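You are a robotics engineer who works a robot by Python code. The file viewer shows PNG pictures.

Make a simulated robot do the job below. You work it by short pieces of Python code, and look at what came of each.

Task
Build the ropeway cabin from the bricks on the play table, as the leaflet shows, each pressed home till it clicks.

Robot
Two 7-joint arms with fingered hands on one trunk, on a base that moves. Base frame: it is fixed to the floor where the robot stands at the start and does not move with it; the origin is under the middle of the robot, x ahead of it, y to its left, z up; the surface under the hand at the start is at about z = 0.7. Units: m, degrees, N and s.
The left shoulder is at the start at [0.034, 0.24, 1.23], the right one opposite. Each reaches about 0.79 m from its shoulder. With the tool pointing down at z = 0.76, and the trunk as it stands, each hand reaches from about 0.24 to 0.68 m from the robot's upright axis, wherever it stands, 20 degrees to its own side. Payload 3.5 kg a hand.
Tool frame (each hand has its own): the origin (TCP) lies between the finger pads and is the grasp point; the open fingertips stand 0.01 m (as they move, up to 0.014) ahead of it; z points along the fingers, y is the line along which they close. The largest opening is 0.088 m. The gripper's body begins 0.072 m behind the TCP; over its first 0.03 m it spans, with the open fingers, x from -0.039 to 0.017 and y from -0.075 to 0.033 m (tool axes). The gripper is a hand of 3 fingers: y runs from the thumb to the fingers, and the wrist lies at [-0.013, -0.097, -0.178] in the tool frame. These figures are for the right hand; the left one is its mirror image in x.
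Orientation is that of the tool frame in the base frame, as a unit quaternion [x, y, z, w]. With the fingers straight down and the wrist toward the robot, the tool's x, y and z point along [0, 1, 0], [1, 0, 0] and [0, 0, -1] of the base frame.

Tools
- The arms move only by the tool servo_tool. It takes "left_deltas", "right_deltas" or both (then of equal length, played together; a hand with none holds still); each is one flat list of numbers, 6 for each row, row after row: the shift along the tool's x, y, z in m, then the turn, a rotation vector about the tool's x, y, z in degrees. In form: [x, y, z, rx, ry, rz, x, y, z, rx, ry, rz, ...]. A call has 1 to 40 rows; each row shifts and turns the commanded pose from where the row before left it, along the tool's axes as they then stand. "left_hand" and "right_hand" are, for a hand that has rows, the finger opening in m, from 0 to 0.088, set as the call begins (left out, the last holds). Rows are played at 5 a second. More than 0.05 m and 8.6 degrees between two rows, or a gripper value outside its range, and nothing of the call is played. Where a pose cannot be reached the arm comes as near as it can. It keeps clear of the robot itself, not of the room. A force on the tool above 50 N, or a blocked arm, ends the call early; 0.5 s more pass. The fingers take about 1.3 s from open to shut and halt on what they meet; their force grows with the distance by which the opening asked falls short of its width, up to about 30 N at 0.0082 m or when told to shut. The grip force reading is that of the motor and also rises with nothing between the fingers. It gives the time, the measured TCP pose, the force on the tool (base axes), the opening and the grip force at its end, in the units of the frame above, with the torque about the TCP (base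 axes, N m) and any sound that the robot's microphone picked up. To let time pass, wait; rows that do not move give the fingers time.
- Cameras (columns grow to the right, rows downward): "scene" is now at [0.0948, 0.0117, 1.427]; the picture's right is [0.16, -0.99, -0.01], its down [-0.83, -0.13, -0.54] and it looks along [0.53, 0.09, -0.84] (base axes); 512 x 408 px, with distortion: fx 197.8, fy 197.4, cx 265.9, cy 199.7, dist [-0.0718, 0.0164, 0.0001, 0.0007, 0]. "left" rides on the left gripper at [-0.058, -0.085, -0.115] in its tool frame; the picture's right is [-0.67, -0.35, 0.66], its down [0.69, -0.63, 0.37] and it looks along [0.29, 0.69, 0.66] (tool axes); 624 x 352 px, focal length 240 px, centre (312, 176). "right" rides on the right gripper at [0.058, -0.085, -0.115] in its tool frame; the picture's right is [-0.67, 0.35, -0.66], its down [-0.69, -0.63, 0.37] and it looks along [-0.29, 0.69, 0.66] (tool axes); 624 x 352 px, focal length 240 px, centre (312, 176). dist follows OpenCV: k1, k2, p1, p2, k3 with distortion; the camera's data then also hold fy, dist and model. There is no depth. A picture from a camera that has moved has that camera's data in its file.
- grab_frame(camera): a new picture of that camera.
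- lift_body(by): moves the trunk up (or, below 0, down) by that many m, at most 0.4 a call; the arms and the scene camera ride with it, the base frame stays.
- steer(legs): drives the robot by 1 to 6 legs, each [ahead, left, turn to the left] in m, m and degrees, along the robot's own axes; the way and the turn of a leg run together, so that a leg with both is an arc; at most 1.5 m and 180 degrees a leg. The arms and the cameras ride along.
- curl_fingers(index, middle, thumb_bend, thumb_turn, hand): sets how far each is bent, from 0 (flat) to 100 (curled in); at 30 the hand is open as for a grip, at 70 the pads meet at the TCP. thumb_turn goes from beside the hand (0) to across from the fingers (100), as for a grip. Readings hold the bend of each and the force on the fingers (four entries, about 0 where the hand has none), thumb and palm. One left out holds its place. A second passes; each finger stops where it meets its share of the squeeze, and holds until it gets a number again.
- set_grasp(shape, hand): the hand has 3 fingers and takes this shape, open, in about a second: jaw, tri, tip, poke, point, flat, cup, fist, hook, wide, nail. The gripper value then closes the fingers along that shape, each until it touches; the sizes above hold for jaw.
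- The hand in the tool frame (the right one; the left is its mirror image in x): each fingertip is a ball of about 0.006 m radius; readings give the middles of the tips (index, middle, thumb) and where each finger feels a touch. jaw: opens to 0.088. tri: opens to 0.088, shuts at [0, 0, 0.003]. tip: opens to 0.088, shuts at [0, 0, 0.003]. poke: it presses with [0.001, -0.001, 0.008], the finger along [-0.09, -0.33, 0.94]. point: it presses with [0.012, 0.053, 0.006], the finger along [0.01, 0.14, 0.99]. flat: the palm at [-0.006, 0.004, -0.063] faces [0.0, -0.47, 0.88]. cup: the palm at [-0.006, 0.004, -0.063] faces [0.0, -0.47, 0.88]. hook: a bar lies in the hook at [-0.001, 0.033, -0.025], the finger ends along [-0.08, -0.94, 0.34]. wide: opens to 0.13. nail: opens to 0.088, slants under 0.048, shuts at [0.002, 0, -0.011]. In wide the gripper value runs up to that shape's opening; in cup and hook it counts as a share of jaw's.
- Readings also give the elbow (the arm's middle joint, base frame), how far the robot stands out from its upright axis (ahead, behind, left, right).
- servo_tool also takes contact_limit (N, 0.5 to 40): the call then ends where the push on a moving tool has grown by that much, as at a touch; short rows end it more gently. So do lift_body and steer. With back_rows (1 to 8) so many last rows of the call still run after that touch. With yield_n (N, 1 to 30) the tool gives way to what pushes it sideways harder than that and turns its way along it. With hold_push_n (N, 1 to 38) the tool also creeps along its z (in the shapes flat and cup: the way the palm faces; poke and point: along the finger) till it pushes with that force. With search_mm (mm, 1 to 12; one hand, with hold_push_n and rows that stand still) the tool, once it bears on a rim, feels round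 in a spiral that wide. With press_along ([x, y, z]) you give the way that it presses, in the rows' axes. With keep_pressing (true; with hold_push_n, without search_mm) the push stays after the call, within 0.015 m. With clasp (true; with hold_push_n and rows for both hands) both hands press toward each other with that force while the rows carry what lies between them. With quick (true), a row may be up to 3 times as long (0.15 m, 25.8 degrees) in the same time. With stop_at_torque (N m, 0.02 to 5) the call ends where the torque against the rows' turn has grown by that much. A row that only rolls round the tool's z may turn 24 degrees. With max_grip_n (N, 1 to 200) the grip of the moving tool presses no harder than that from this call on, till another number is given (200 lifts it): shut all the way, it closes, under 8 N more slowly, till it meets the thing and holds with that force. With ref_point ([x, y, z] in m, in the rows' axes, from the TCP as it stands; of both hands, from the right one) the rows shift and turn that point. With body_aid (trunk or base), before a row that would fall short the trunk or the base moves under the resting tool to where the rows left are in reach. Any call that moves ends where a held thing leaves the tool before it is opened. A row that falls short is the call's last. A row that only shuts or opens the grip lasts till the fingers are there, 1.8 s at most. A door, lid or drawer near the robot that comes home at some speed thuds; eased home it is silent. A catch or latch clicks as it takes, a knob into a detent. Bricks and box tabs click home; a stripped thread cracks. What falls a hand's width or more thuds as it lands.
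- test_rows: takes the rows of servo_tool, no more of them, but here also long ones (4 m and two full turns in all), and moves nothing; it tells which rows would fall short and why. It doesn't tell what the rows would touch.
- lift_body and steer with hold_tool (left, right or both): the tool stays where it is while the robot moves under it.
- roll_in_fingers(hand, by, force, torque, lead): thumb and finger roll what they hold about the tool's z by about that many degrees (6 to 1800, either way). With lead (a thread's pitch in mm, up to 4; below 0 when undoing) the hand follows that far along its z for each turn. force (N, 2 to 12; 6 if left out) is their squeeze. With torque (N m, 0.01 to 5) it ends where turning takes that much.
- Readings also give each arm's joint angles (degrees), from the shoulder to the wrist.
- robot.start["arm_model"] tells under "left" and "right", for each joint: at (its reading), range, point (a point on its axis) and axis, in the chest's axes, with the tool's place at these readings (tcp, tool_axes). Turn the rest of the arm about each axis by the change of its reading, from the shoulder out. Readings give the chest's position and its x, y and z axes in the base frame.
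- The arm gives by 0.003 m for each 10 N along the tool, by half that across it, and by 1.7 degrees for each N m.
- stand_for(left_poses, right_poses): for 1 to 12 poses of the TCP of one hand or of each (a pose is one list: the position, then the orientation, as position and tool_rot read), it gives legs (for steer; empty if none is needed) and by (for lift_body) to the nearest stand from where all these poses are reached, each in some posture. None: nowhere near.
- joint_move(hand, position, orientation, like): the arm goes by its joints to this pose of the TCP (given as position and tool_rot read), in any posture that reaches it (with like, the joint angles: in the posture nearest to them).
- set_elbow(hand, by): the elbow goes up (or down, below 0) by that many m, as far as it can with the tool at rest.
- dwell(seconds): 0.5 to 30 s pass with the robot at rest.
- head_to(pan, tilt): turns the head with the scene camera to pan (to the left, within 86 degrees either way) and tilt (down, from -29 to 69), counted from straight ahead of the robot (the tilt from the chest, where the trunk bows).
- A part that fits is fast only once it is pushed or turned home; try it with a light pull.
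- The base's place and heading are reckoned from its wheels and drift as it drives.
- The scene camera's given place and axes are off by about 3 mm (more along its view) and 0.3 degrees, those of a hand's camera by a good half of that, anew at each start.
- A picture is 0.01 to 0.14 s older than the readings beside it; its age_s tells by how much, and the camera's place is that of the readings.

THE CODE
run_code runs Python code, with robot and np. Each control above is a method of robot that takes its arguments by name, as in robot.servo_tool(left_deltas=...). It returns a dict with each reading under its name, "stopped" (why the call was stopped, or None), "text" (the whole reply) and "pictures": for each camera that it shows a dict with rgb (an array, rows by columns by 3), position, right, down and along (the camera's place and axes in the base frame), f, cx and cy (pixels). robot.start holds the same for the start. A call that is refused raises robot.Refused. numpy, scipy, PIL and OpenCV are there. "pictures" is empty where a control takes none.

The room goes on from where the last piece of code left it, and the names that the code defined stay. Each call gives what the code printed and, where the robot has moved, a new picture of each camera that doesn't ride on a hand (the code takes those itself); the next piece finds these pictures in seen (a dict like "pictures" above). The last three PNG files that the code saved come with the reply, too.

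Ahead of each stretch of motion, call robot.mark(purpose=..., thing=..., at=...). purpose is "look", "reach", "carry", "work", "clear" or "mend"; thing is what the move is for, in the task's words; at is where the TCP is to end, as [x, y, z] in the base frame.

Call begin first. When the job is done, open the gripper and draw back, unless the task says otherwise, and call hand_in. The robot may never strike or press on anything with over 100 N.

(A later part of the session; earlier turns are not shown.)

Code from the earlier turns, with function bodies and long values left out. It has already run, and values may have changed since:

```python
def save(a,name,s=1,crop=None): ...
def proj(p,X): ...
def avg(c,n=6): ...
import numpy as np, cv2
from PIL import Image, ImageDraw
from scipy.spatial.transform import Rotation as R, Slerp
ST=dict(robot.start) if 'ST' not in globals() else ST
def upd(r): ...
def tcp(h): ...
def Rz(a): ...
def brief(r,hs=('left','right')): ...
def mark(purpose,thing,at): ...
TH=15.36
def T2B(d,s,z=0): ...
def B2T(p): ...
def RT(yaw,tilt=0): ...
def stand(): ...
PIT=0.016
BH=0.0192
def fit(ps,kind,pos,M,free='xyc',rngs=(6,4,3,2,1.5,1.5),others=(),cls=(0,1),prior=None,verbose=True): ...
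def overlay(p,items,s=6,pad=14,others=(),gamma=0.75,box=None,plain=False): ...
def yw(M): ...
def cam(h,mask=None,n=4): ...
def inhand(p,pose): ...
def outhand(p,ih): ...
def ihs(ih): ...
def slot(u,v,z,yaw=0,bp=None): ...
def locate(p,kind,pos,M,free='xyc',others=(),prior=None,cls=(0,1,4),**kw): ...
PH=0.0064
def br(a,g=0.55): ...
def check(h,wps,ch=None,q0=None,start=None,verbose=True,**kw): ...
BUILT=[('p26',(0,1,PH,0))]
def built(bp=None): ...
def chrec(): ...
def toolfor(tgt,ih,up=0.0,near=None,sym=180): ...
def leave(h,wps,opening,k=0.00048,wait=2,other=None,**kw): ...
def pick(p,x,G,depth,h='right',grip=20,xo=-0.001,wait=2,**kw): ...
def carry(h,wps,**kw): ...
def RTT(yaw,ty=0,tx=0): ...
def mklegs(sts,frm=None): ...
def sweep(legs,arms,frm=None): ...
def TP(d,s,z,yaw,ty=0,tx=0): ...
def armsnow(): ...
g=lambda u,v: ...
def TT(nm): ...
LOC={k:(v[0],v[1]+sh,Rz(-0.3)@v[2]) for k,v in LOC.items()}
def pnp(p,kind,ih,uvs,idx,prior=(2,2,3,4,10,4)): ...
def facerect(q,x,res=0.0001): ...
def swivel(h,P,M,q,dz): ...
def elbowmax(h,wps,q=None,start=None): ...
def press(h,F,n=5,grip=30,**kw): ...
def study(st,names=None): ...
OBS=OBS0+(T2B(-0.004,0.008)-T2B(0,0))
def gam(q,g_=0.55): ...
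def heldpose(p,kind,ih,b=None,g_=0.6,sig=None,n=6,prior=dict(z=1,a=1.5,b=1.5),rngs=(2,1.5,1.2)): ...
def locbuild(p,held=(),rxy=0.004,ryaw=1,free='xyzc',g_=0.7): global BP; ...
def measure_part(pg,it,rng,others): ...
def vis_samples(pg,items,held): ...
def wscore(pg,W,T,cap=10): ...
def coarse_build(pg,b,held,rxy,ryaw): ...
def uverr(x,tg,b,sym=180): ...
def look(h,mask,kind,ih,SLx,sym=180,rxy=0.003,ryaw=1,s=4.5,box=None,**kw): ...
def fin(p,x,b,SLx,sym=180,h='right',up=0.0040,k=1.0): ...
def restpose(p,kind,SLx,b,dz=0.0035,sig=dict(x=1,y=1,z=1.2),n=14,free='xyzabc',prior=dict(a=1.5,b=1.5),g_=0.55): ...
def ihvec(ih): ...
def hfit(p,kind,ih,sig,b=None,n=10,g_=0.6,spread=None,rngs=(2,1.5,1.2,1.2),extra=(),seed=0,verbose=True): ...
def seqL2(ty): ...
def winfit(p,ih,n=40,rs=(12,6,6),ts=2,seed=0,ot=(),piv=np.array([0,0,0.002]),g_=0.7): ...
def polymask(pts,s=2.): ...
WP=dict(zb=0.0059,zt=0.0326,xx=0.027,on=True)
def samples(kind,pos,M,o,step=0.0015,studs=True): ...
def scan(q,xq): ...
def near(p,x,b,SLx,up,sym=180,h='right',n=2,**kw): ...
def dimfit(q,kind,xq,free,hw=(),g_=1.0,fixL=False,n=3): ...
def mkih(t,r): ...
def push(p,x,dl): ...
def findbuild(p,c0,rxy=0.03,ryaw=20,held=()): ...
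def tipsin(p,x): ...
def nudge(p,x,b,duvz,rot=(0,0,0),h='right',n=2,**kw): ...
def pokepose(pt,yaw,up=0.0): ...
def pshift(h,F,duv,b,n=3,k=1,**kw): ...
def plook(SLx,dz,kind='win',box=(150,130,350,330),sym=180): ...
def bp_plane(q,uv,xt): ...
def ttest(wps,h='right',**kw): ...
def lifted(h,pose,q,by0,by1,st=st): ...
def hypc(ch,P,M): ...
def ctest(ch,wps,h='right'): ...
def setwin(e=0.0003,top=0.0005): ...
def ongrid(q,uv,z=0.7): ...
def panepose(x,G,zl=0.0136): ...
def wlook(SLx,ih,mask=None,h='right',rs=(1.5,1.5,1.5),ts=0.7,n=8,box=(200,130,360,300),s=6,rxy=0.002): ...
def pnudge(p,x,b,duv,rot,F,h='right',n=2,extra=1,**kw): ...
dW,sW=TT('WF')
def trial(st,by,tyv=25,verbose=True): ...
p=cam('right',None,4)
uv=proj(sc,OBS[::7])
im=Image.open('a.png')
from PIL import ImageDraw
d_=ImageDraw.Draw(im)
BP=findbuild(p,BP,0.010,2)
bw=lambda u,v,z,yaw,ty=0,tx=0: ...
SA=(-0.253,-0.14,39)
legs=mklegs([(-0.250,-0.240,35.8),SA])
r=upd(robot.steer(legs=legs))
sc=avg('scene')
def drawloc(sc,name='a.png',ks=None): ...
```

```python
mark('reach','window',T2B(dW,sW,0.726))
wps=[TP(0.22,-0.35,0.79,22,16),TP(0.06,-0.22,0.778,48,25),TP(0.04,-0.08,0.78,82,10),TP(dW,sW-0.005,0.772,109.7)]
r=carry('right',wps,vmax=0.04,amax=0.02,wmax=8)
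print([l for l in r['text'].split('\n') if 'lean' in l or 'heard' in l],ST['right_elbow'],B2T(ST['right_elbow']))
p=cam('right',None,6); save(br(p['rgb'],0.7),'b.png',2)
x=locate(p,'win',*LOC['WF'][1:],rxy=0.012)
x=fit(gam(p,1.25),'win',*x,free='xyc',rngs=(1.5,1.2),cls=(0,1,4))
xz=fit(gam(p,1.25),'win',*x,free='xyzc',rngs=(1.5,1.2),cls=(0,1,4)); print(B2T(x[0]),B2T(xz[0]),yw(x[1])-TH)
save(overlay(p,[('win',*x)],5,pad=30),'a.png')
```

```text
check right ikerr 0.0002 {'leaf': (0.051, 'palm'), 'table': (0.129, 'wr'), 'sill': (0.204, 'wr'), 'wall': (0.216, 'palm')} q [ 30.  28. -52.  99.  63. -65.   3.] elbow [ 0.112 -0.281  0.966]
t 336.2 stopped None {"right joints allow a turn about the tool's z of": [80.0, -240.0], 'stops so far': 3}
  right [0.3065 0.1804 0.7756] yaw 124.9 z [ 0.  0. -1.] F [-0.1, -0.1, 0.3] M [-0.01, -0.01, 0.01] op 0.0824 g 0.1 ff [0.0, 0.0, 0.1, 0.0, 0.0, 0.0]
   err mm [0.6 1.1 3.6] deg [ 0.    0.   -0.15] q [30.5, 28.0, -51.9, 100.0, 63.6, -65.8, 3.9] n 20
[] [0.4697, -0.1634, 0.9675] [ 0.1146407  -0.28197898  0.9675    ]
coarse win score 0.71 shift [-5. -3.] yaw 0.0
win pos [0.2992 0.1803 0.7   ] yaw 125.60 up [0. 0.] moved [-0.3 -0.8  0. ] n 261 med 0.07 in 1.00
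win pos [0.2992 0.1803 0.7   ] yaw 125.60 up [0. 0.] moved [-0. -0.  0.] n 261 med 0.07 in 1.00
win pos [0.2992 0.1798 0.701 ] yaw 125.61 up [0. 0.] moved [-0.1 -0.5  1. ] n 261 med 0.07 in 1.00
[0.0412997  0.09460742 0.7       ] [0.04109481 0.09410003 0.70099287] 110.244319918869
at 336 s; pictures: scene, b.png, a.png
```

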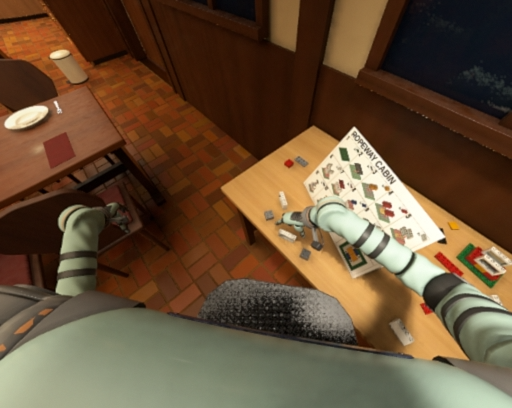

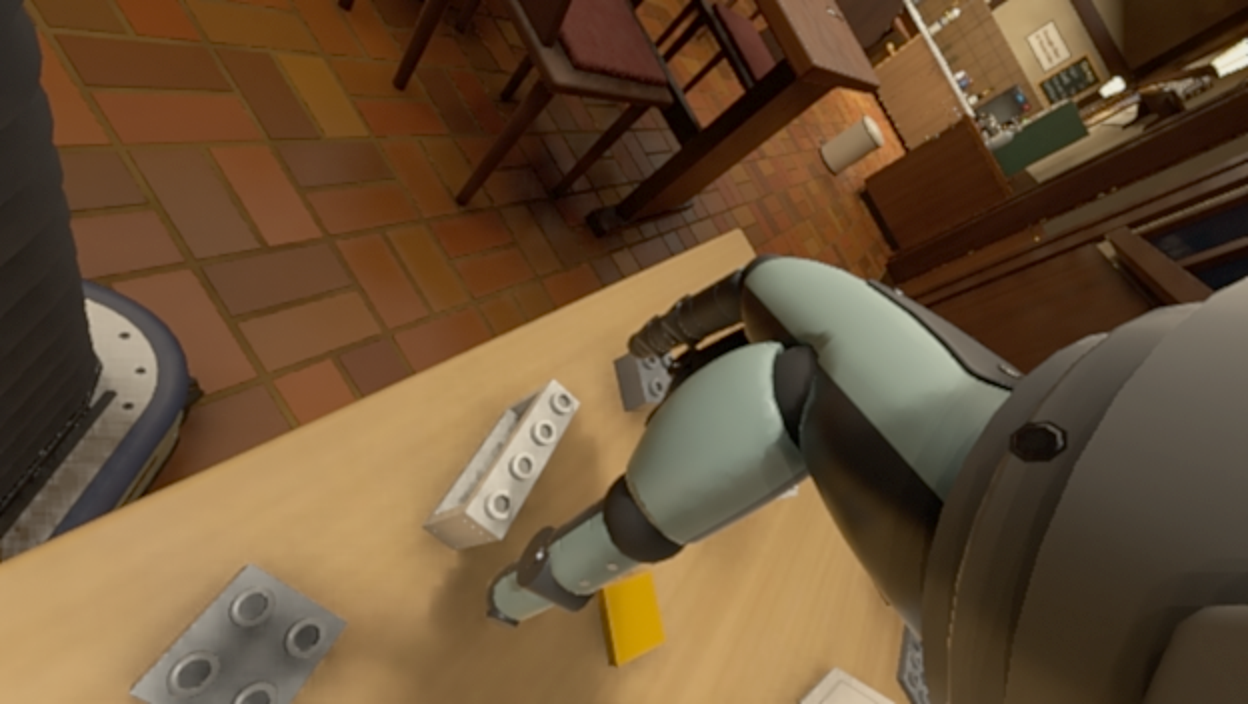

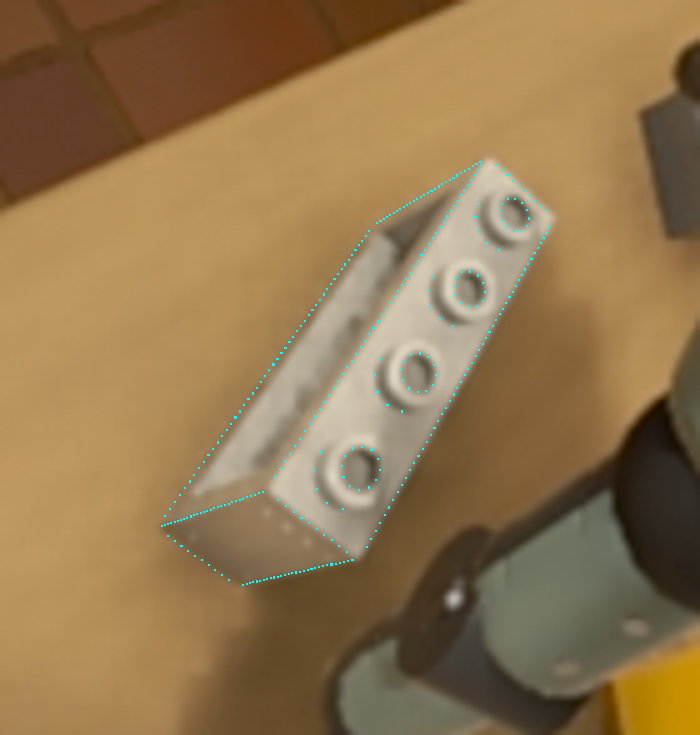

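```python
G=RTT(yw(x[1])-TH); xw=(x[0]+[0,0,0.0005],x[1])
r=pick(p,xw,G,0.026,grip=16,xo=0.0,wait=3)
print(ST['right_fingertips'],ST['right_finger forces'],ST.get('right_touch'))
p=cam('right',None,6); save(br(p['rgb'],0.7),'b.png',2)
ih=inhand(p,xw); print(ihs(ih))
xh=winfit(p,ih,n=14,rs=(2,5,2),ts=1,g_=1.0); ih=inhand(p,xh); tipsin(p,xh); print(xh[0]-xw[0])
save(overlay(p,[('win',*xh)],5,pad=30),'a.png')
```

```text
t 337.6 stopped None {"right joints allow a turn about the tool's z of": [70.0, -240.0], 'stops so far': 3}
  right [0.2995 0.181  0.7223] yaw 125.5 z [-0.001 -0.003 -1.   ] F [-0.4, 0.2, 0.3] M [0.02, -0.06, 0.04] op 0.0824 g 0.0 ff [0.1, 0.0, 0.0, 0.1, 0.0, 0.1]
   err mm [-1.8 -0.1 -3. ] deg [-0.11  0.11  0.05] q [28.7, 24.5, -54.2, 90.3, 60.6, -57.2, -4.5] n 5
t 339.3 stopped None {'left_mean force': [-0.06, 0.02, -0.1], 'right_mean force': [0.03, -0.06, 0.12], 'right_touch': [[-0.0016, 0.0325, 0.0032], None, [-0.0002, -0.0306, 0.0028]], "right joints allow a turn about the tool's z of": [70.0, -240.0], 'stops so far': 3}
  right [0.2996 0.1809 0.7225] yaw 125.5 z [-0.001 -0.003 -1.   ] F [0.2, -0.1, 0.4] M [0.01, 0.04, -0.01] op 0.0588 g 16.3 ff [15.8, 0.0, 0.0, 0.1, 16.0, 0.0]
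[[-0.0011, 0.0356, 0.0026], [-0.0074, -0.003, -0.0433], [0.0009, -0.0348, 0.003]] [15.8, 0.0, 0.0, 0.1, 16.0, 0.0] [[-0.0016, 0.0325, 0.0032], None, [-0.0002, -0.0306, 0.0028]]
inhand [ 0.  -0.7 23.1] rot [ 0.  -0.1 -0.1]
0.53 inhand [-3.   3.2 25.1] rot [-1.5 -2.4  0.2]
0.529 inhand [-3.   3.2 25. ] rot [-1.5 -2.4  0.1]
0.526 inhand [-2.6  1.4 23.9] rot [-0.4 -2.8  0.8]
0.485 inhand [-2.2  0.7 22.5] rot [-1.3 -4.2  1.5]
tips [[32.9, 1.0, 21.7], [-4.4, -7.3, 68.3], [-37.5, 2.8, 23.2]] touch [[29.8, 0.6, 21.1], None, [-33.2, 1.7, 23.2]]
[ 0.00016786  0.00494691 -0.00191543]
at 339 s; pictures: scene, b.png, a.png
```

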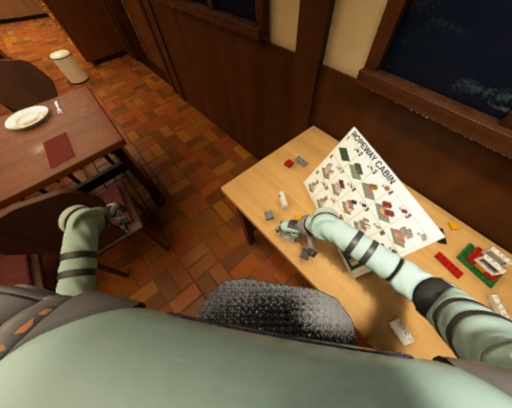

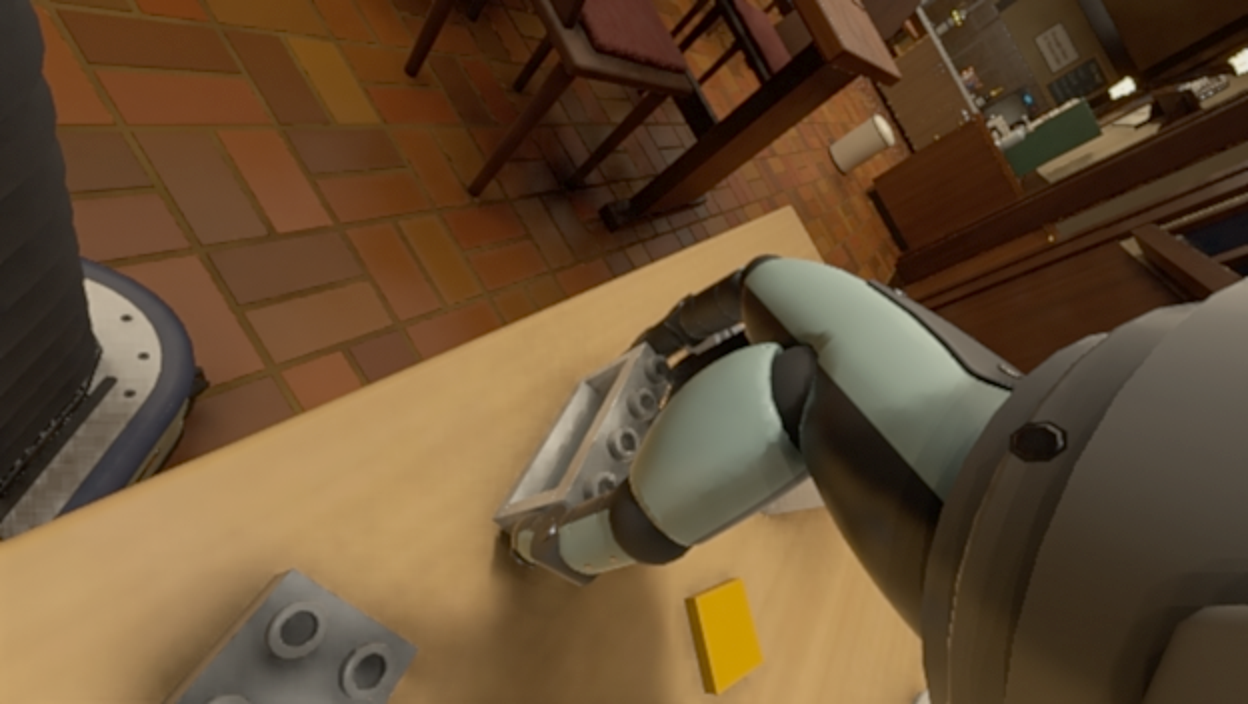

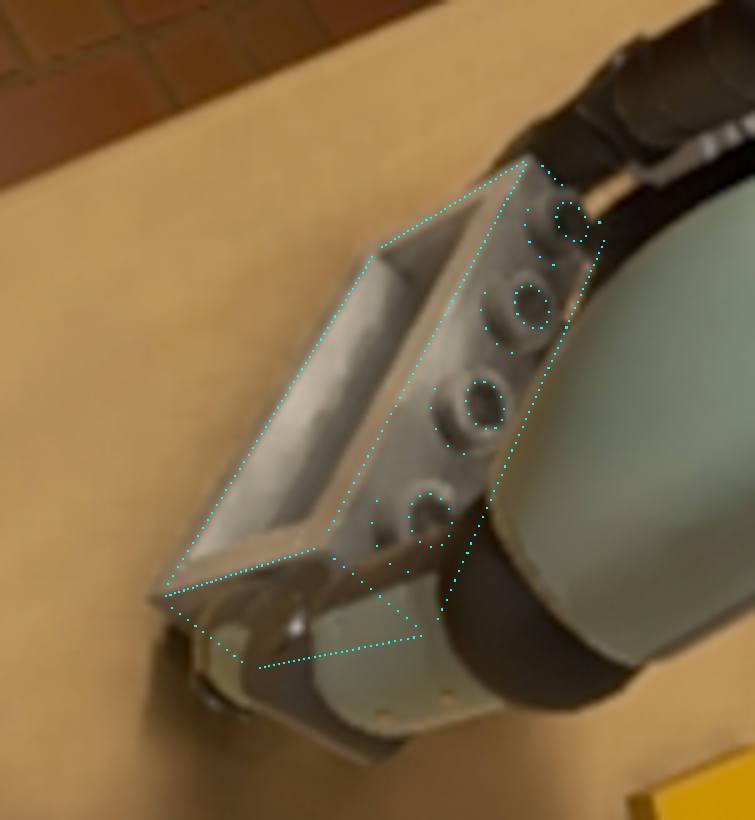

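```python
MT=polymask([(505,535),(520,520),(560,510),(600,500),(626,476),(640,435),(668,392),(668,362),(640,340),(655,318),(740,258),(780,250),(1248,250),(1248,704),(920,704),(800,484),(690,552),(660,568),(630,570),(585,590),(520,572),(506,555)])
p['mask']=MT; p.pop('_f',None)
ig=(np.array([0.0,0.0006,0.0228]),inhand(p,xw)[1])
xh=hfit(p,'win',ig,(1.2,0.4,1.0,1.5,3,2),n=12,g_=1.0); ih=inhand(p,xh); print(ihs(ih)); tipsin(p,xh)
x_=fit(gam(p,1.25),'win',*xh,free='xyzabc',rngs=(1.5,1.2,1.2),cls=(0,1,4),verbose=False); print(ihs(inhand(p,x_)))
save(overlay(p,[('win',*xh)],6,pad=20),'a.png')
```

```text
held 0.601 [-2.4  0.7 23.6  1.1 -2.   0.9]
  held 0.591 [-2.3  0.6 23.4  1.3 -1.9  0.9]
  held 0.581 [-0.1  0.8 23.  -0.6  0.1 -0. ]
inhand [-2.4  0.7 23.6] rot [ 1.1 -2.   0.9]
tips [[34.5, 1.1, 21.7], [-4.9, -7.4, 66.6], [-35.9, 2.0, 20.0]] touch [[31.4, 0.5, 21.0], None, [-31.7, 1.0, 20.2]]
inhand [-2.7  0.9 24.2] rot [ 1.3 -2.1  0.8]
at 339 s; pictures: a.png
```

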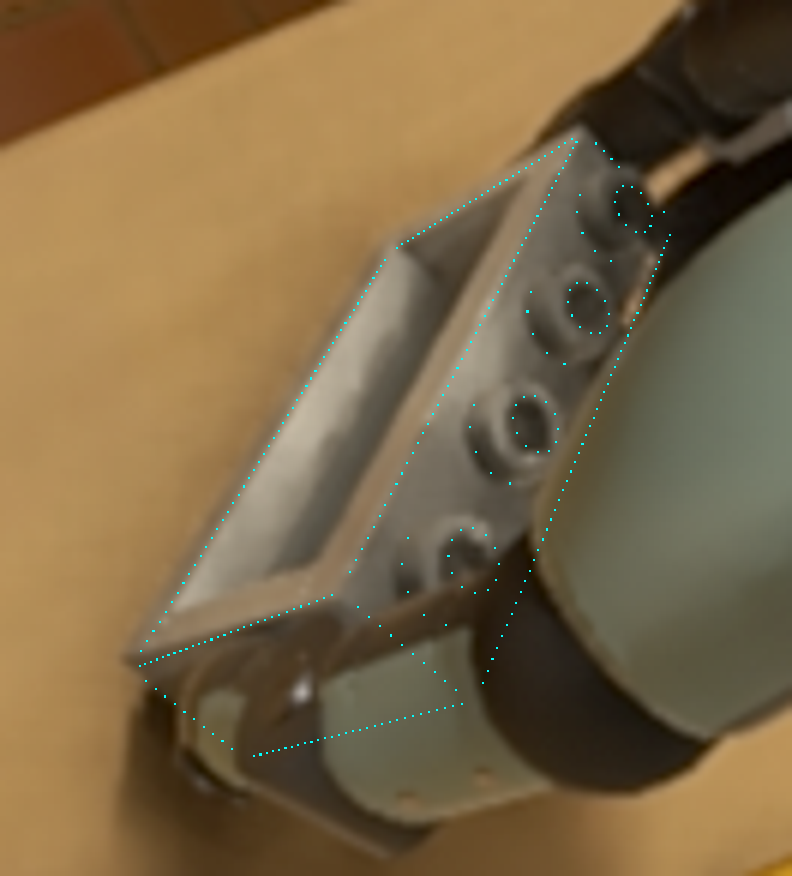

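```python
WP['on']=True
xh=hfit(p,'win',ig,(1.2,0.4,1.0,1.5,3,2),n=12,g_=1.0); ih=inhand(p,xh); print(ihs(ih))
SLx=(2.5,0,2*PH+BH,90); tg=slot(*SLx)
P0,M0=tcp('right')
Pg,Mg=toolfor(tg,ih,0.012,RT(-9),180); print(B2T(Pg),R.from_matrix(RT(0).T@Mg).as_rotvec(degrees=True))
mark('carry','window',Pg-[0,0,0.012])
vv=-BP[1][:,1]; uu=BP[1][:,0]
wps=[(P0+[0,0,0.045],M0),TP(0.04,-0.08,0.78,82,10),TP(0.06,-0.22,0.778,48,22),TP(0.22,-0.36,0.785,15,10),(Pg+0.012*uu-0.07*vv+[0,0,0.008],Mg),(Pg+0.008*uu,Mg)]
r=carry('right',wps,vmax=0.036,amax=0.016,wmax=7)
print(ST['right_fingertips'],ST['right_finger forces'],ST.get('right_touch'))
p=cam('right',MT,6); save(br(p['rgb'],0.7),'b.png',2)
BP=findbuild(p,BP,0.010,2,[('win',*outhand(p,ih))]); b=locbuild(p,[('win',*outhand(p,ih))],0.002,1,free='xyzabc')
xh=hfit(p,'win',ih,(2,0.5,2,2,6,2),b,n=16,g_=1.0); ih=inhand(p,xh); print(uverr(xh,slot(*SLx,bp=b),b)); tipsin(p,xh)
save(overlay(p,[('win',*xh),('base',*b)]+built(b),6,box=(200,130,380,310)),'a.png')
```

```text
held 0.653 [-0.1  0.6 23.2 -0.2  0.   0.1]
  held 0.653 [-0.1  0.6 23.2 -0.2  0.   0.1]
  held 0.653 [-0.1  0.6 23.3 -0.2  0.   0.1]
inhand [-0.1  0.6 23.2] rot [-0.2  0.   0.1]
[ 0.48503666 -0.40793638  0.7672157 ] [ 2.19702706e-01 -7.26317175e-03  9.24786747e+00]
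check right ikerr 0.0002 {'leaf': (0.052, 'palm'), 'table': (0.097, 'wr'), 'sill': (0.13, 'wr'), 'wall': (0.096, 'palm')} q [ 10.  53.   1.  58.  48. -52.  50.] elbow [ 0.119 -0.449  1.028]
t 345.9 stopped None {'right_touch': [[0.0003, 0.0335, 0.0031], None, [-0.0001, -0.0313, 0.002]], "right joints allow a turn about the tool's z of": [70.0, -50.0], 'stops so far': 3}
  right [ 0.8619 -0.1765  0.7673] yaw 6.3 z [-0.003  0.003 -1.   ] F [0.1, 0.1, 0.3] M [0.02, 0.0, -0.01] op 0.0559 g 16.1 ff [15.7, 0.0, 0.1, 0.0, 15.6, 0.0]
   err mm [2.5 2.3 0.1] deg [ 0.2  -0.04  0.21] q [9.6, 52.2, 3.3, 58.6, 46.9, -52.6, 48.3] n 27
[[-0.0003, 0.0345, 0.0033], [-0.0078, -0.0019, -0.0492], [0.0007, -0.0339, 0.0021]] [15.7, 0.0, 0.1, 0.0, 15.6, 0.0] [[0.0003, 0.0335, 0.0031], None, [-0.0001, -0.0313, 0.002]]
[[ 0.643  0.002 -0.002  0.   ]
 [ 0.569  0.002  0.     0.   ]
 [ 0.564  0.002 -0.002  2.   ]
 [ 0.56   0.002 -0.002 -2.   ]]
coarse build 0.66 [-0.001  0.001  0.   ]
build [ 0.4792 -0.4486  0.7011] yaw 80.57 n 1072 med 0.34
  held 0.664 [-0.3  0.6 23.4  0.3  0.8  0.2]
  held 0.662 [-0.2  0.5 23.1  0.3  0.5 -0.1]
  held 0.589 [-0.4  0.7 23.8 -1.3  0.7 -0.7]
OFF u,v,z mm [10.66  0.99 12.38]  rot about u,v,z [0.24 0.88 0.18]
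tips [[33.8, 0.4, 20.3], [-2.9, -6.5, 72.7], [-34.6, 1.2, 21.1]] touch [[32.8, 1.0, 20.5], None, [-32.0, 0.4, 21.3]]
at 346 s; pictures: scene, b.png, a.png
```

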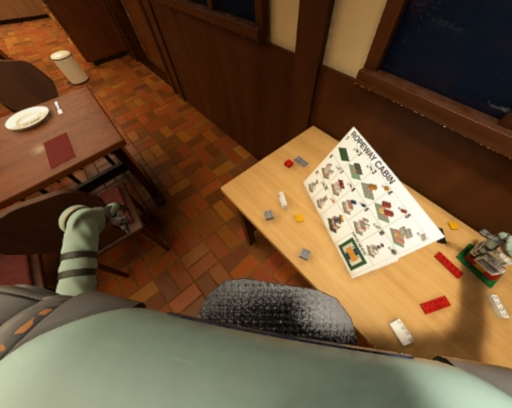

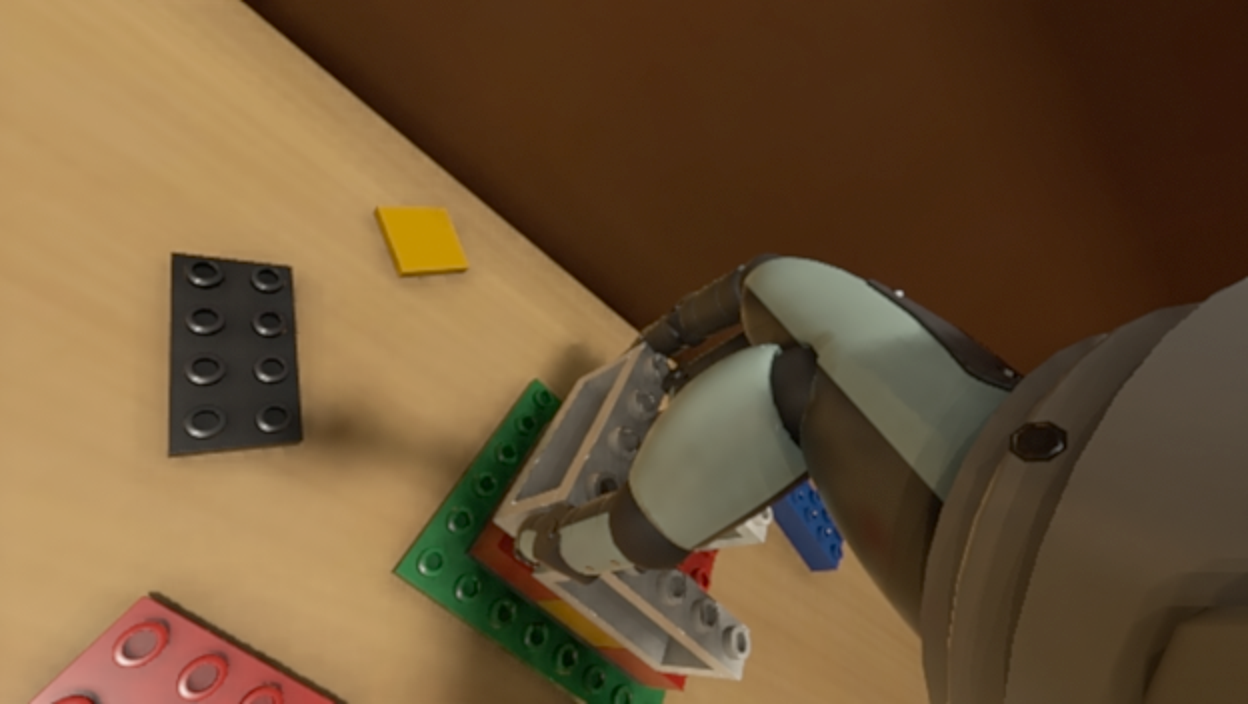

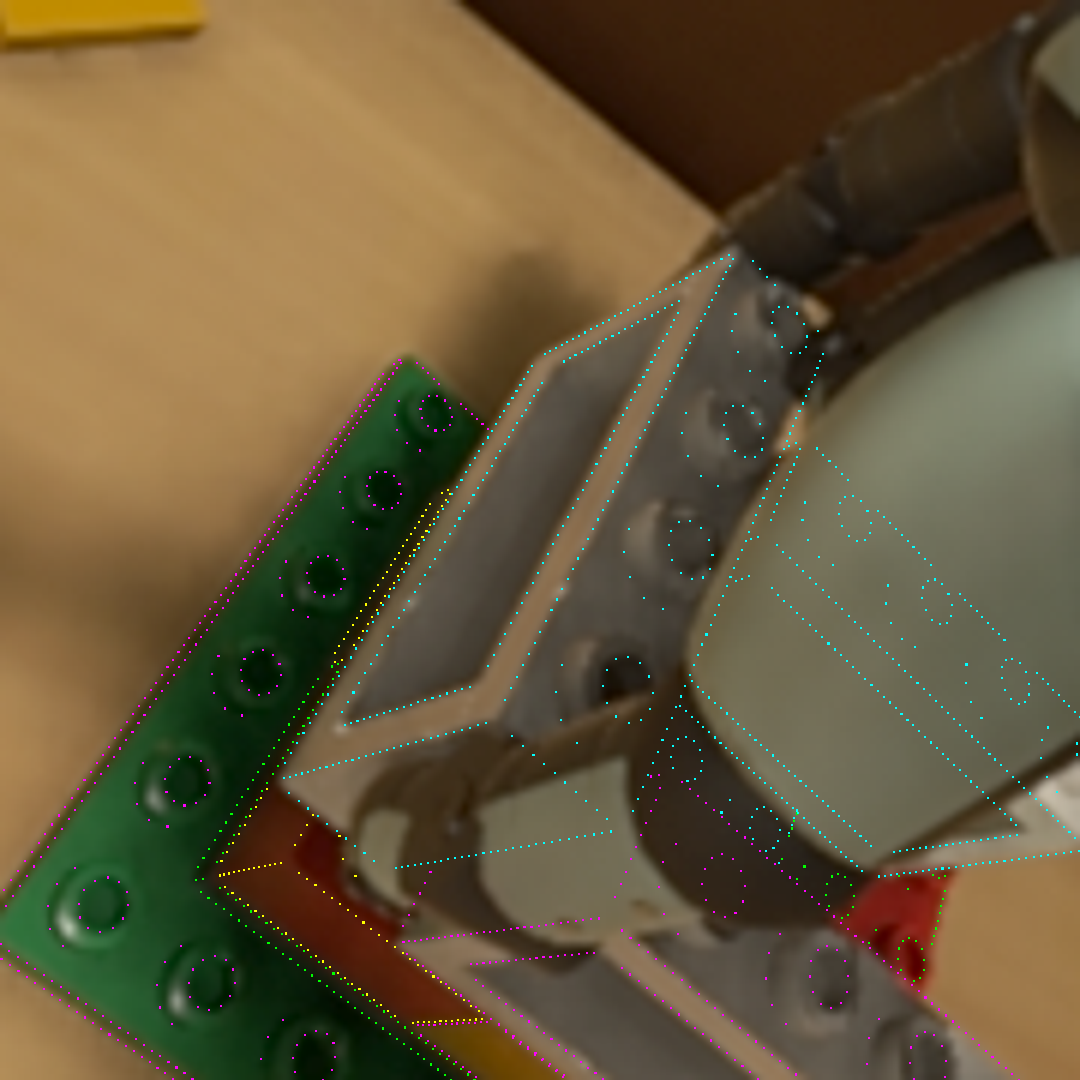

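```python
def hlook(kind,SLx,ih,mask,sig=(1,0.4,1,1.5,3,1.5),h='right',n=10,box=(200,130,380,310),s=6,rxy=0.002,sym=180,g_=1.0):
    p=cam(h,mask,6); b=locbuild(p,[(kind,*outhand(p,ih))],rxy,1,free='xyzabc')
    xh=hfit(p,kind,ih,sig,b,n=n,g_=g_); print(uverr(xh,slot(*SLx,bp=b),b,sym))
    save(overlay(p,[(kind,*xh),('base',*b)]+built(b),s,box=box),'a.png'); return p,xh,b,inhand(p,xh)
u,v,z,yaw=SLx
r=near(p,xh,b,(u+0.0012/PIT,v,z,yaw),0.0060)
p,xh,b,ih=hlook('win',SLx,ih,MT); tipsin(p,xh)
```

```text
move [-0.16 -9.13 -6.42] [-0.85 -0.33 -0.17]
t 346.9 stopped None {'right_touch': [[0.0003, 0.0327, 0.0037], None, [0.0, -0.0313, 0.0015]], "right joints allow a turn about the tool's z of": [70.0, -50.0], 'stops so far': 3}
  right [ 0.8608 -0.1852  0.7605] yaw 6.3 z [ 0.    -0.008 -1.   ] F [-0.8, -0.2, -0.7] M [-0.01, 0.02, 0.01] op 0.0559 g 15.5 ff [15.5, 0.0, 0.0, 0.0, 15.6, 0.0]
   err mm [-0.9  0.5 -0.4] deg [0.21 0.13 0.17] q [9.1, 52.0, 3.0, 57.5, 46.3, -51.1, 47.4] n 3
coarse build 0.68 [ 0.001 -0.001  0.   ]
build [ 0.4796 -0.4488  0.7003] yaw 80.57 n 1064 med 0.34
  held 0.678 [-0.3  0.6 23.1  0.3  0.4 -0.1]
  held 0.677 [-0.3  0.6 23.1  0.3  0.4 -0.1]
  held 0.677 [-0.3  0.6 23.1  0.3  0.3 -0.1]
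OFF u,v,z mm [ 2.27 -0.4   5.29]  rot about u,v,z [ 0.13 -0.21  0.53]
tips [[33.8, 0.1, 20.0], [-3.0, -7.0, 72.3], [-34.6, 1.2, 20.8]] touch [[32.0, 0.7, 19.6], None, [-32.0, 0.5, 21.4]]
at 347 s; pictures: scene, a.png
```

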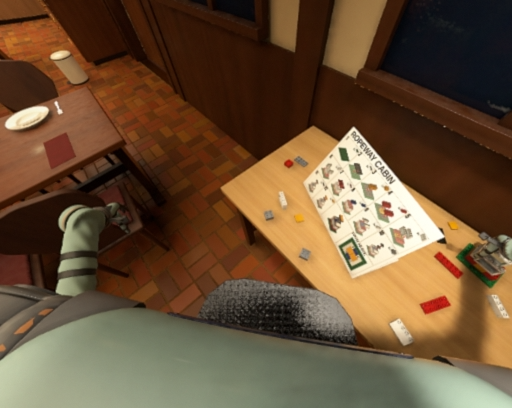

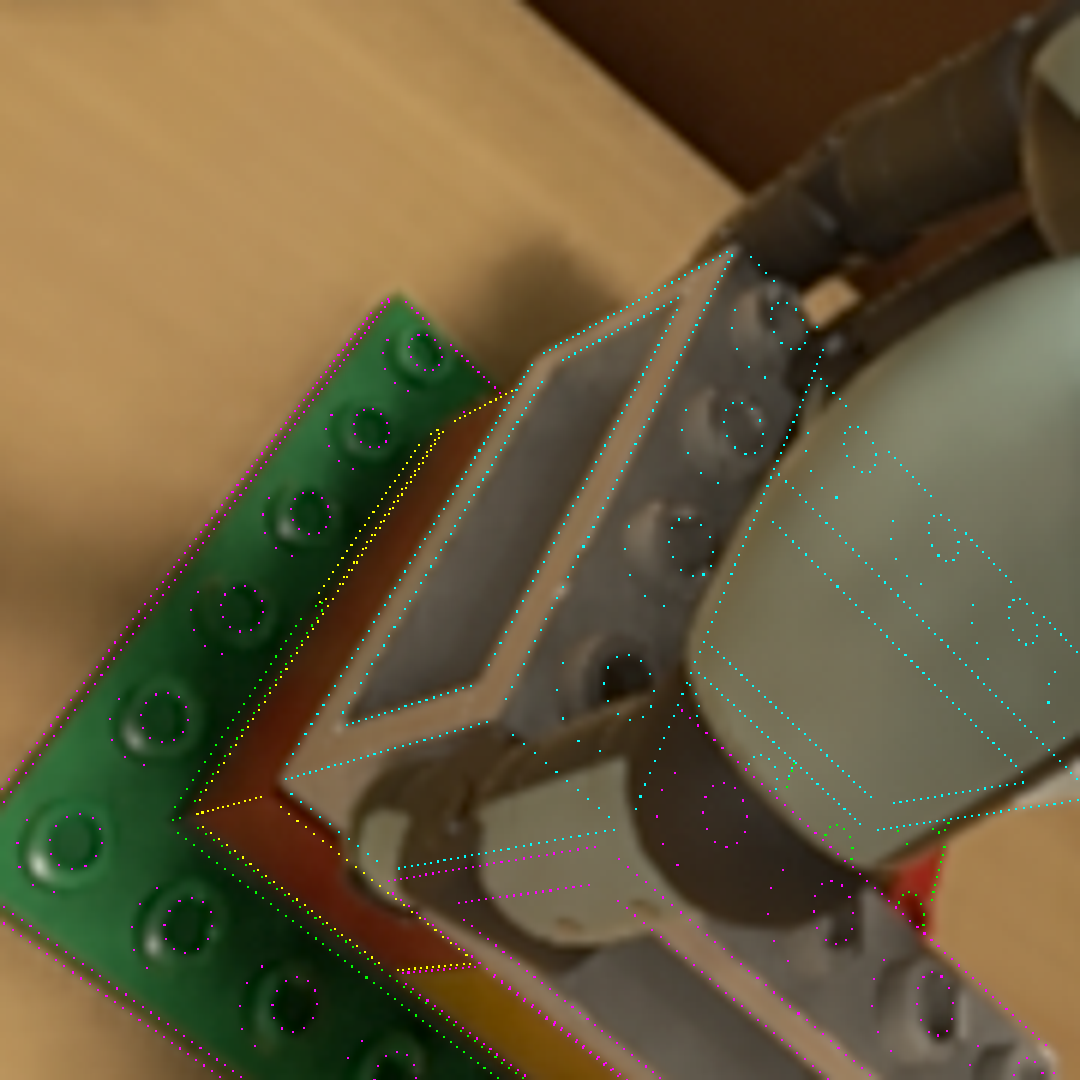

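```python
fin(p,xh,b,(u+0.0001/PIT,v,z,yaw),up=0.0048)
print(ST['right_ft_force'])
p,xh,b,ih=hlook('win',SLx,ih,MT); tipsin(p,xh)
```

```text
move [ 0.58 -2.2  -0.49] [ 0.22 -0.11 -0.53]
[0.0, -0.6, 0.1]
coarse build 0.70 [0.001 0.    0.   ]
build [ 0.4804 -0.4489  0.6996] yaw 80.55 n 1089 med 0.34
  held 0.675 [-0.2  0.5 23.1  0.4  0.5 -0.1]
  held 0.675 [-0.2  0.5 23.1  0.4  0.5 -0.1]
  held 0.675 [-0.2  0.5 23.1  0.4  0.5 -0.1]
OFF u,v,z mm [0.24 0.03 5.36]  rot about u,v,z [-0.28 -0.21 -0.4 ]
tips [[33.8, 0.1, 20.1], [-2.9, -6.9, 72.4], [-34.6, 1.2, 20.8]] touch [[33.0, 0.2, 20.0], None, [-32.0, -0.0, 21.3]]
at 348 s; pictures: scene, a.png
```

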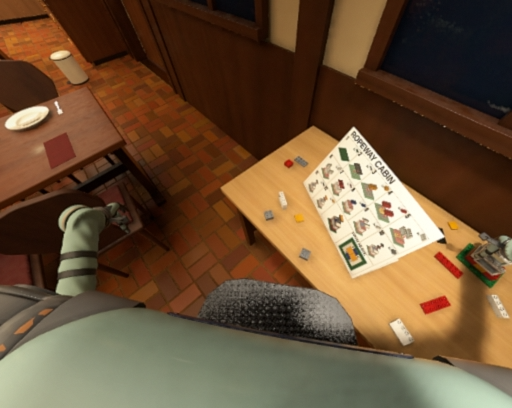

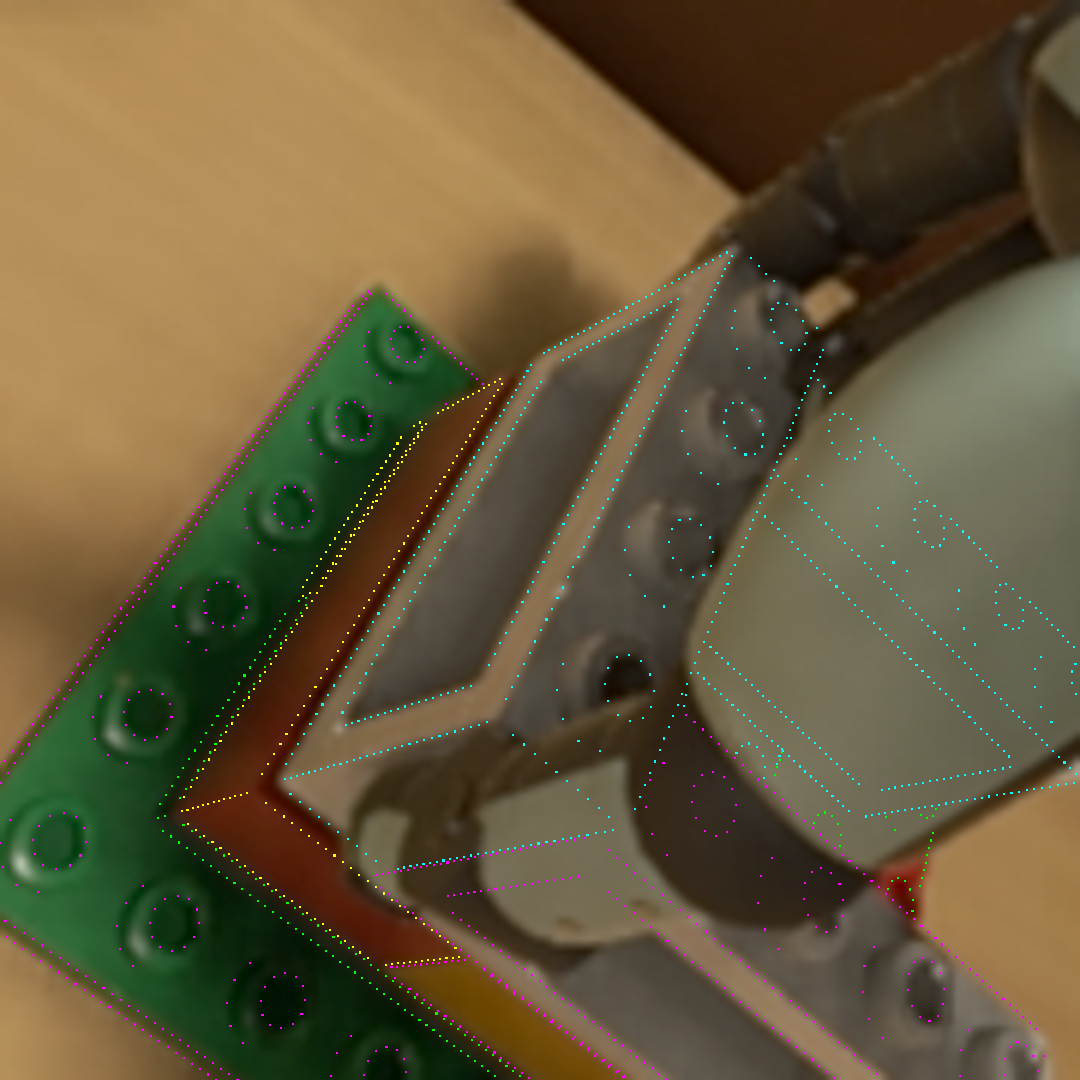

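```python
mark('work','window',tcp('right')[0]-[0,0,0.005])
r=press('right',7,3,grip=None)
p,xh,b,ih=hlook('win',SLx,ih,MT,sig=(1.5,0.5,1.5,1.5,4,2)); tipsin(p,xh)
```

```text
t 348.3 stopped None {'left_mean force': [0.47, -0.21, 0.15], 'right_mean force': [0.42, 0.16, 2.52], 'right_touch': [[0.0, 0.033, 0.0028], None, [-0.0009, -0.0312, 0.0029]], "right joints allow a turn about the tool's z of": [70.0, -20.0], 'stops so far': 3}
  right [ 0.8624 -0.1866  0.7585] yaw 5.7 z [ 0.006 -0.008 -1.   ] F [0.9, -0.6, 4.3] M [-0.03, 0.01, 0.0] op 0.0558 g 16.6 ff [16.5, 0.0, 0.0, 0.0, 15.4, 0.1]
HEARD None
coarse build 0.67 [0. 0. 0.]
build [ 0.48   -0.4489  0.6991] yaw 80.54 n 1086 med 0.31
  held 0.696 [-0.7  0.7 22.4  0.2 -0.7 -0.2]
  held 0.695 [-0.7  0.7 22.4  0.2 -0.7 -0.2]
  held 0.497 [ 1.6  0.8 23.5  0.9  2.6  2.9]
OFF u,v,z mm [ 0.11 -0.13  3.83]  rot about u,v,z [-0.4  -1.22 -0.09]
tips [[34.8, 0.6, 19.7], [-2.8, -7.9, 71.5], [-34.3, -0.9, 20.2]] touch [[32.3, 0.4, 19.7], None, [-31.9, -0.3, 19.4]]
at 348 s; pictures: scene, a.png
```

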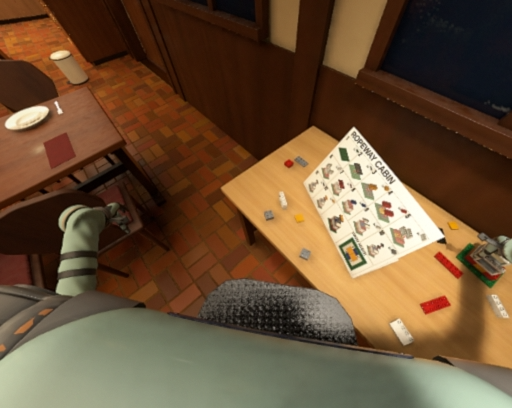

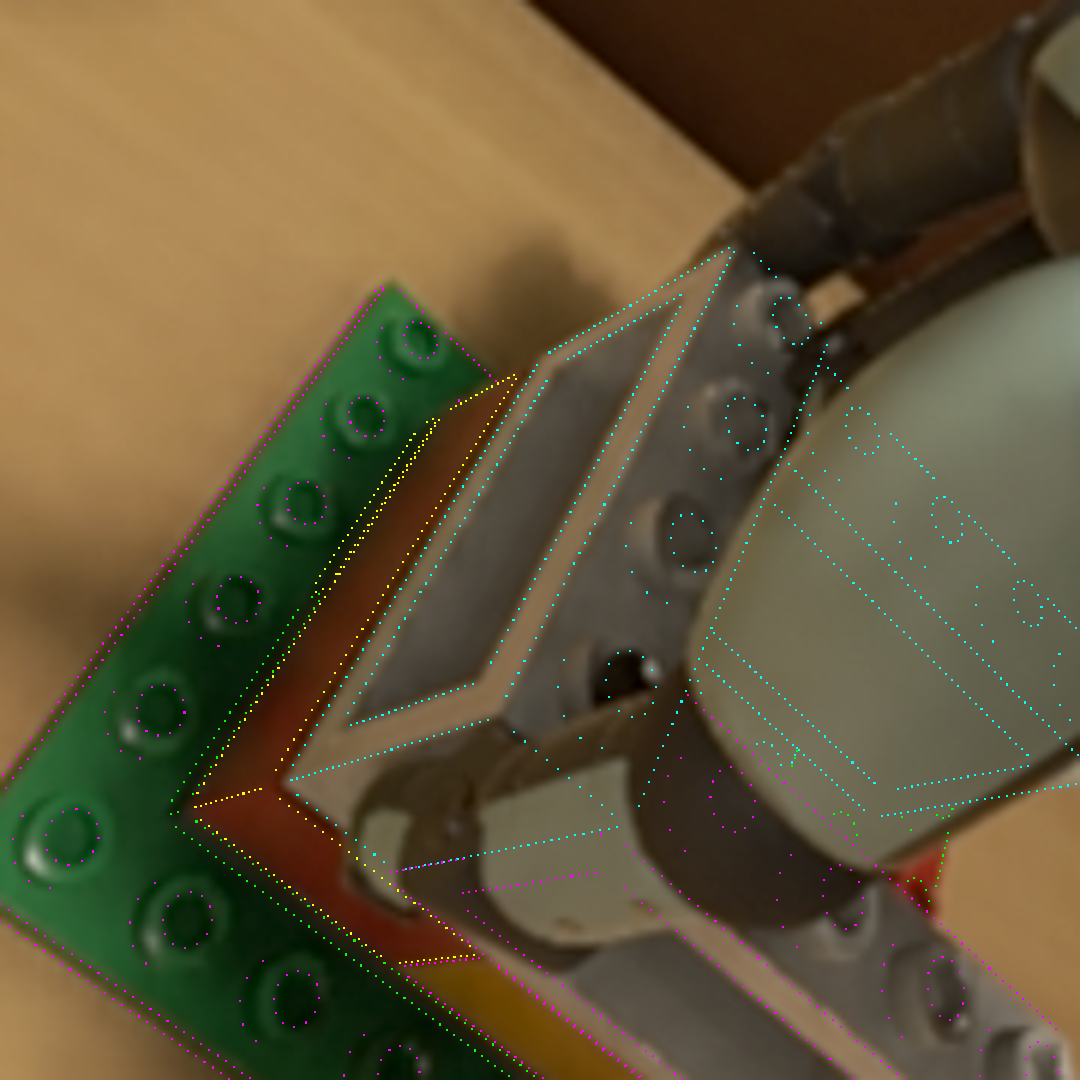

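```python
r=press('right',21,5,grip=28)
p,xh,b,ih=hlook('win',SLx,ih,MT,sig=(1.5,0.5,2.5,1.5,4,2),n=14); tipsin(p,xh)
```

```text
t 349.7 stopped None {'left_mean force': [-0.26, 0.19, -0.04], 'right_mean force': [0.44, 0.26, 14.38], 'right_touch': [[-0.0027, 0.0329, 0.0031], [-0.0055, 0.0227, -0.0212], [-0.0014, -0.0301, 0.0011]], "right joints allow a turn about the tool's z of": [60.0, -20.0], 'heard': 'click', 'stops so far': 3}
  right [ 0.8611 -0.1863  0.7537] yaw 5.8 z [ 0.012 -0.005 -1.   ] F [1.3, -0.9, 20.2] M [-0.03, 0.12, 0.18] op 0.0516 g 27.3 ff [30.5, 4.0, 0.1, 0.0, 28.0, 0.0]
HEARD click
coarse build 0.69 [0.    0.001 0.   ]
build [ 0.4802 -0.4477  0.7   ] yaw 80.49 n 1030 med 0.33
  held 0.708 [-1.8  0.8 21.3  0.2 -0.3  0.4]
  held 0.703 [-1.7  0.5 20.6  0.6 -0.5  0.4]
  held 0.526 [ 1.6  0.9 23.3  3.4  6.   2.9]
OFF u,v,z mm [ 0.07 -0.15  0.84]  rot about u,v,z [-0.4  -0.65 -0.43]
tips [[33.8, -0.7, 18.6], [-3.1, -6.7, 70.8], [-34.5, 0.0, 19.0]] touch [[32.0, -0.7, 18.3], [21.7, -3.7, 42.5], [-31.0, 0.1, 20.1]]
at 350 s; pictures: scene, a.png
```

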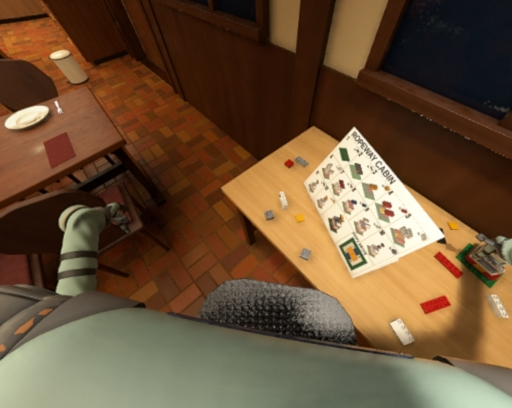

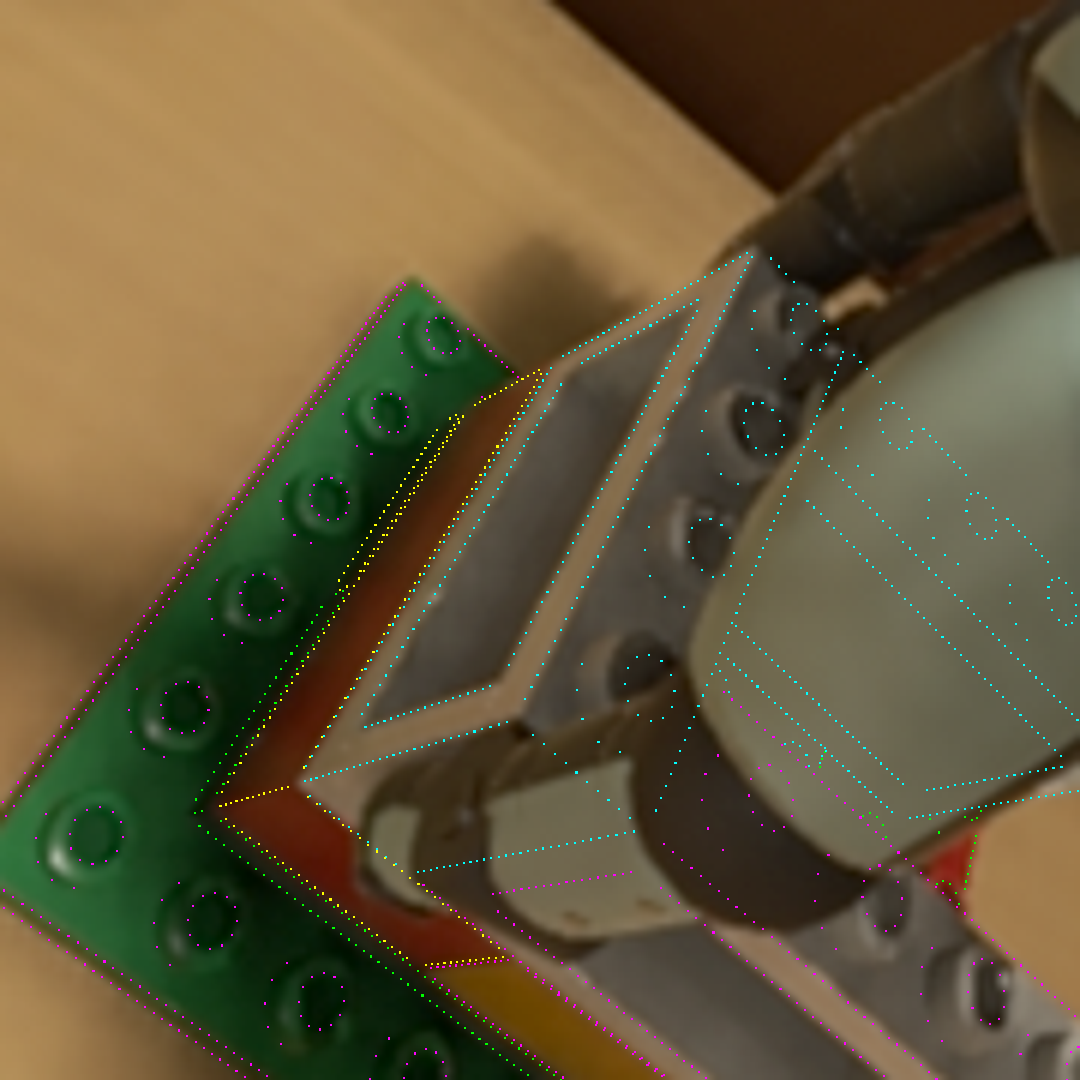

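```python
BUILT.append(('win',SLx))
P0,M0=tcp('right'); dL,sL=np.array(TT('L1'))+[-0.005,-0.002]
mark('clear','window',P0+[0,0,0.04])
wps=[(P0+[0,0,0.042],M0),TP(0.22,-0.36,0.795,15,10),TP(0.06,-0.22,0.778,42,22),TP(0.04,-0.05,0.785,55,8),TP(0.07,0.13,0.785,59.8),TP(dL-0.004,sL-0.004,0.772,59.8)]
q,e,w=check('right',wps); assert w['leaf'][0]>0.035 and e<0.002
mark('reach','window',T2B(dL,sL,0.726))
r=leave('right',wps,0.084,wait=3,vmax=0.04,amax=0.018,blend=0.015,wmax=8)
print([l for l in r['text'].split('\n') if 'lean' in l or 'heard' in l],B2T(ST['right_elbow']))
p=cam('right',None,6); save(br(p['rgb'],0.7),'b.png',2)
x=locate(p,'win',T2B(dL,sL,0.7),LOC['L1'][2],rxy=0.012)
x=fit(gam(p,1.25),'win',*x,free='xyc',rngs=(1.5,1.2),cls=(0,1,4))
xz=fit(gam(p,1.25),'win',*x,free='xyzc',rngs=(1.5,1.2),cls=(0,1,4)); print(B2T(x[0]),B2T(xz[0]),yw(x[1])-TH)
save(overlay(p,[('win',*x)],5,pad=30),'a.png')
```

```text
check right ikerr 0.0002 {'leaf': (0.052, 'palm'), 'table': (0.128, 'wr'), 'sill': (0.124, 'wr'), 'wall': (0.097, 'palm')} q [ 34.  -2. -28.  70.  21. -70.  38.] elbow [ 0.024 -0.16   0.953]
t 356.9 stopped None {"right joints allow a turn about the tool's z of": [50.0, -80.0], 'stops so far': 3}
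  right [0.3633 0.3156 0.7722] yaw 74.7 z [-0.008 -0.001 -1.   ] F [-0.1, 0.6, -0.3] M [0.01, 0.0, 0.0] op 0.0771 g 0.0 ff [0.0, 0.0, 0.0, 0.0, 0.1, 0.0]
   err mm [2.3 0.7 0.2] n 30 [41.4, 8.8, -45.7, 71.4, 30.9, -68.7, 54.7]
[] [ 0.08237991 -0.16837581  0.9757    ]
coarse win score 0.67 shift [-5.  1.] yaw 2.0
win pos [0.3593 0.3212 0.7   ] yaw -103.40 up [0. 0.] moved [0.5 0.4 0. ] n 359 med 0.14 in 0.98
win pos [0.3593 0.3212 0.7   ] yaw -103.40 up [0. 0.] moved [0. 0. 0.] n 359 med 0.14 in 0.98
win pos [0.3597 0.3215 0.6992] yaw -103.24 up [0. 0.] moved [ 0.4  0.3 -0.8] n 359 med 0.12 in 0.98
[0.13659331 0.21455113 0.7       ] [0.13704436 0.21477596 0.69916087] -118.76461116668945
at 358 s; pictures: scene, b.png, a.png
```

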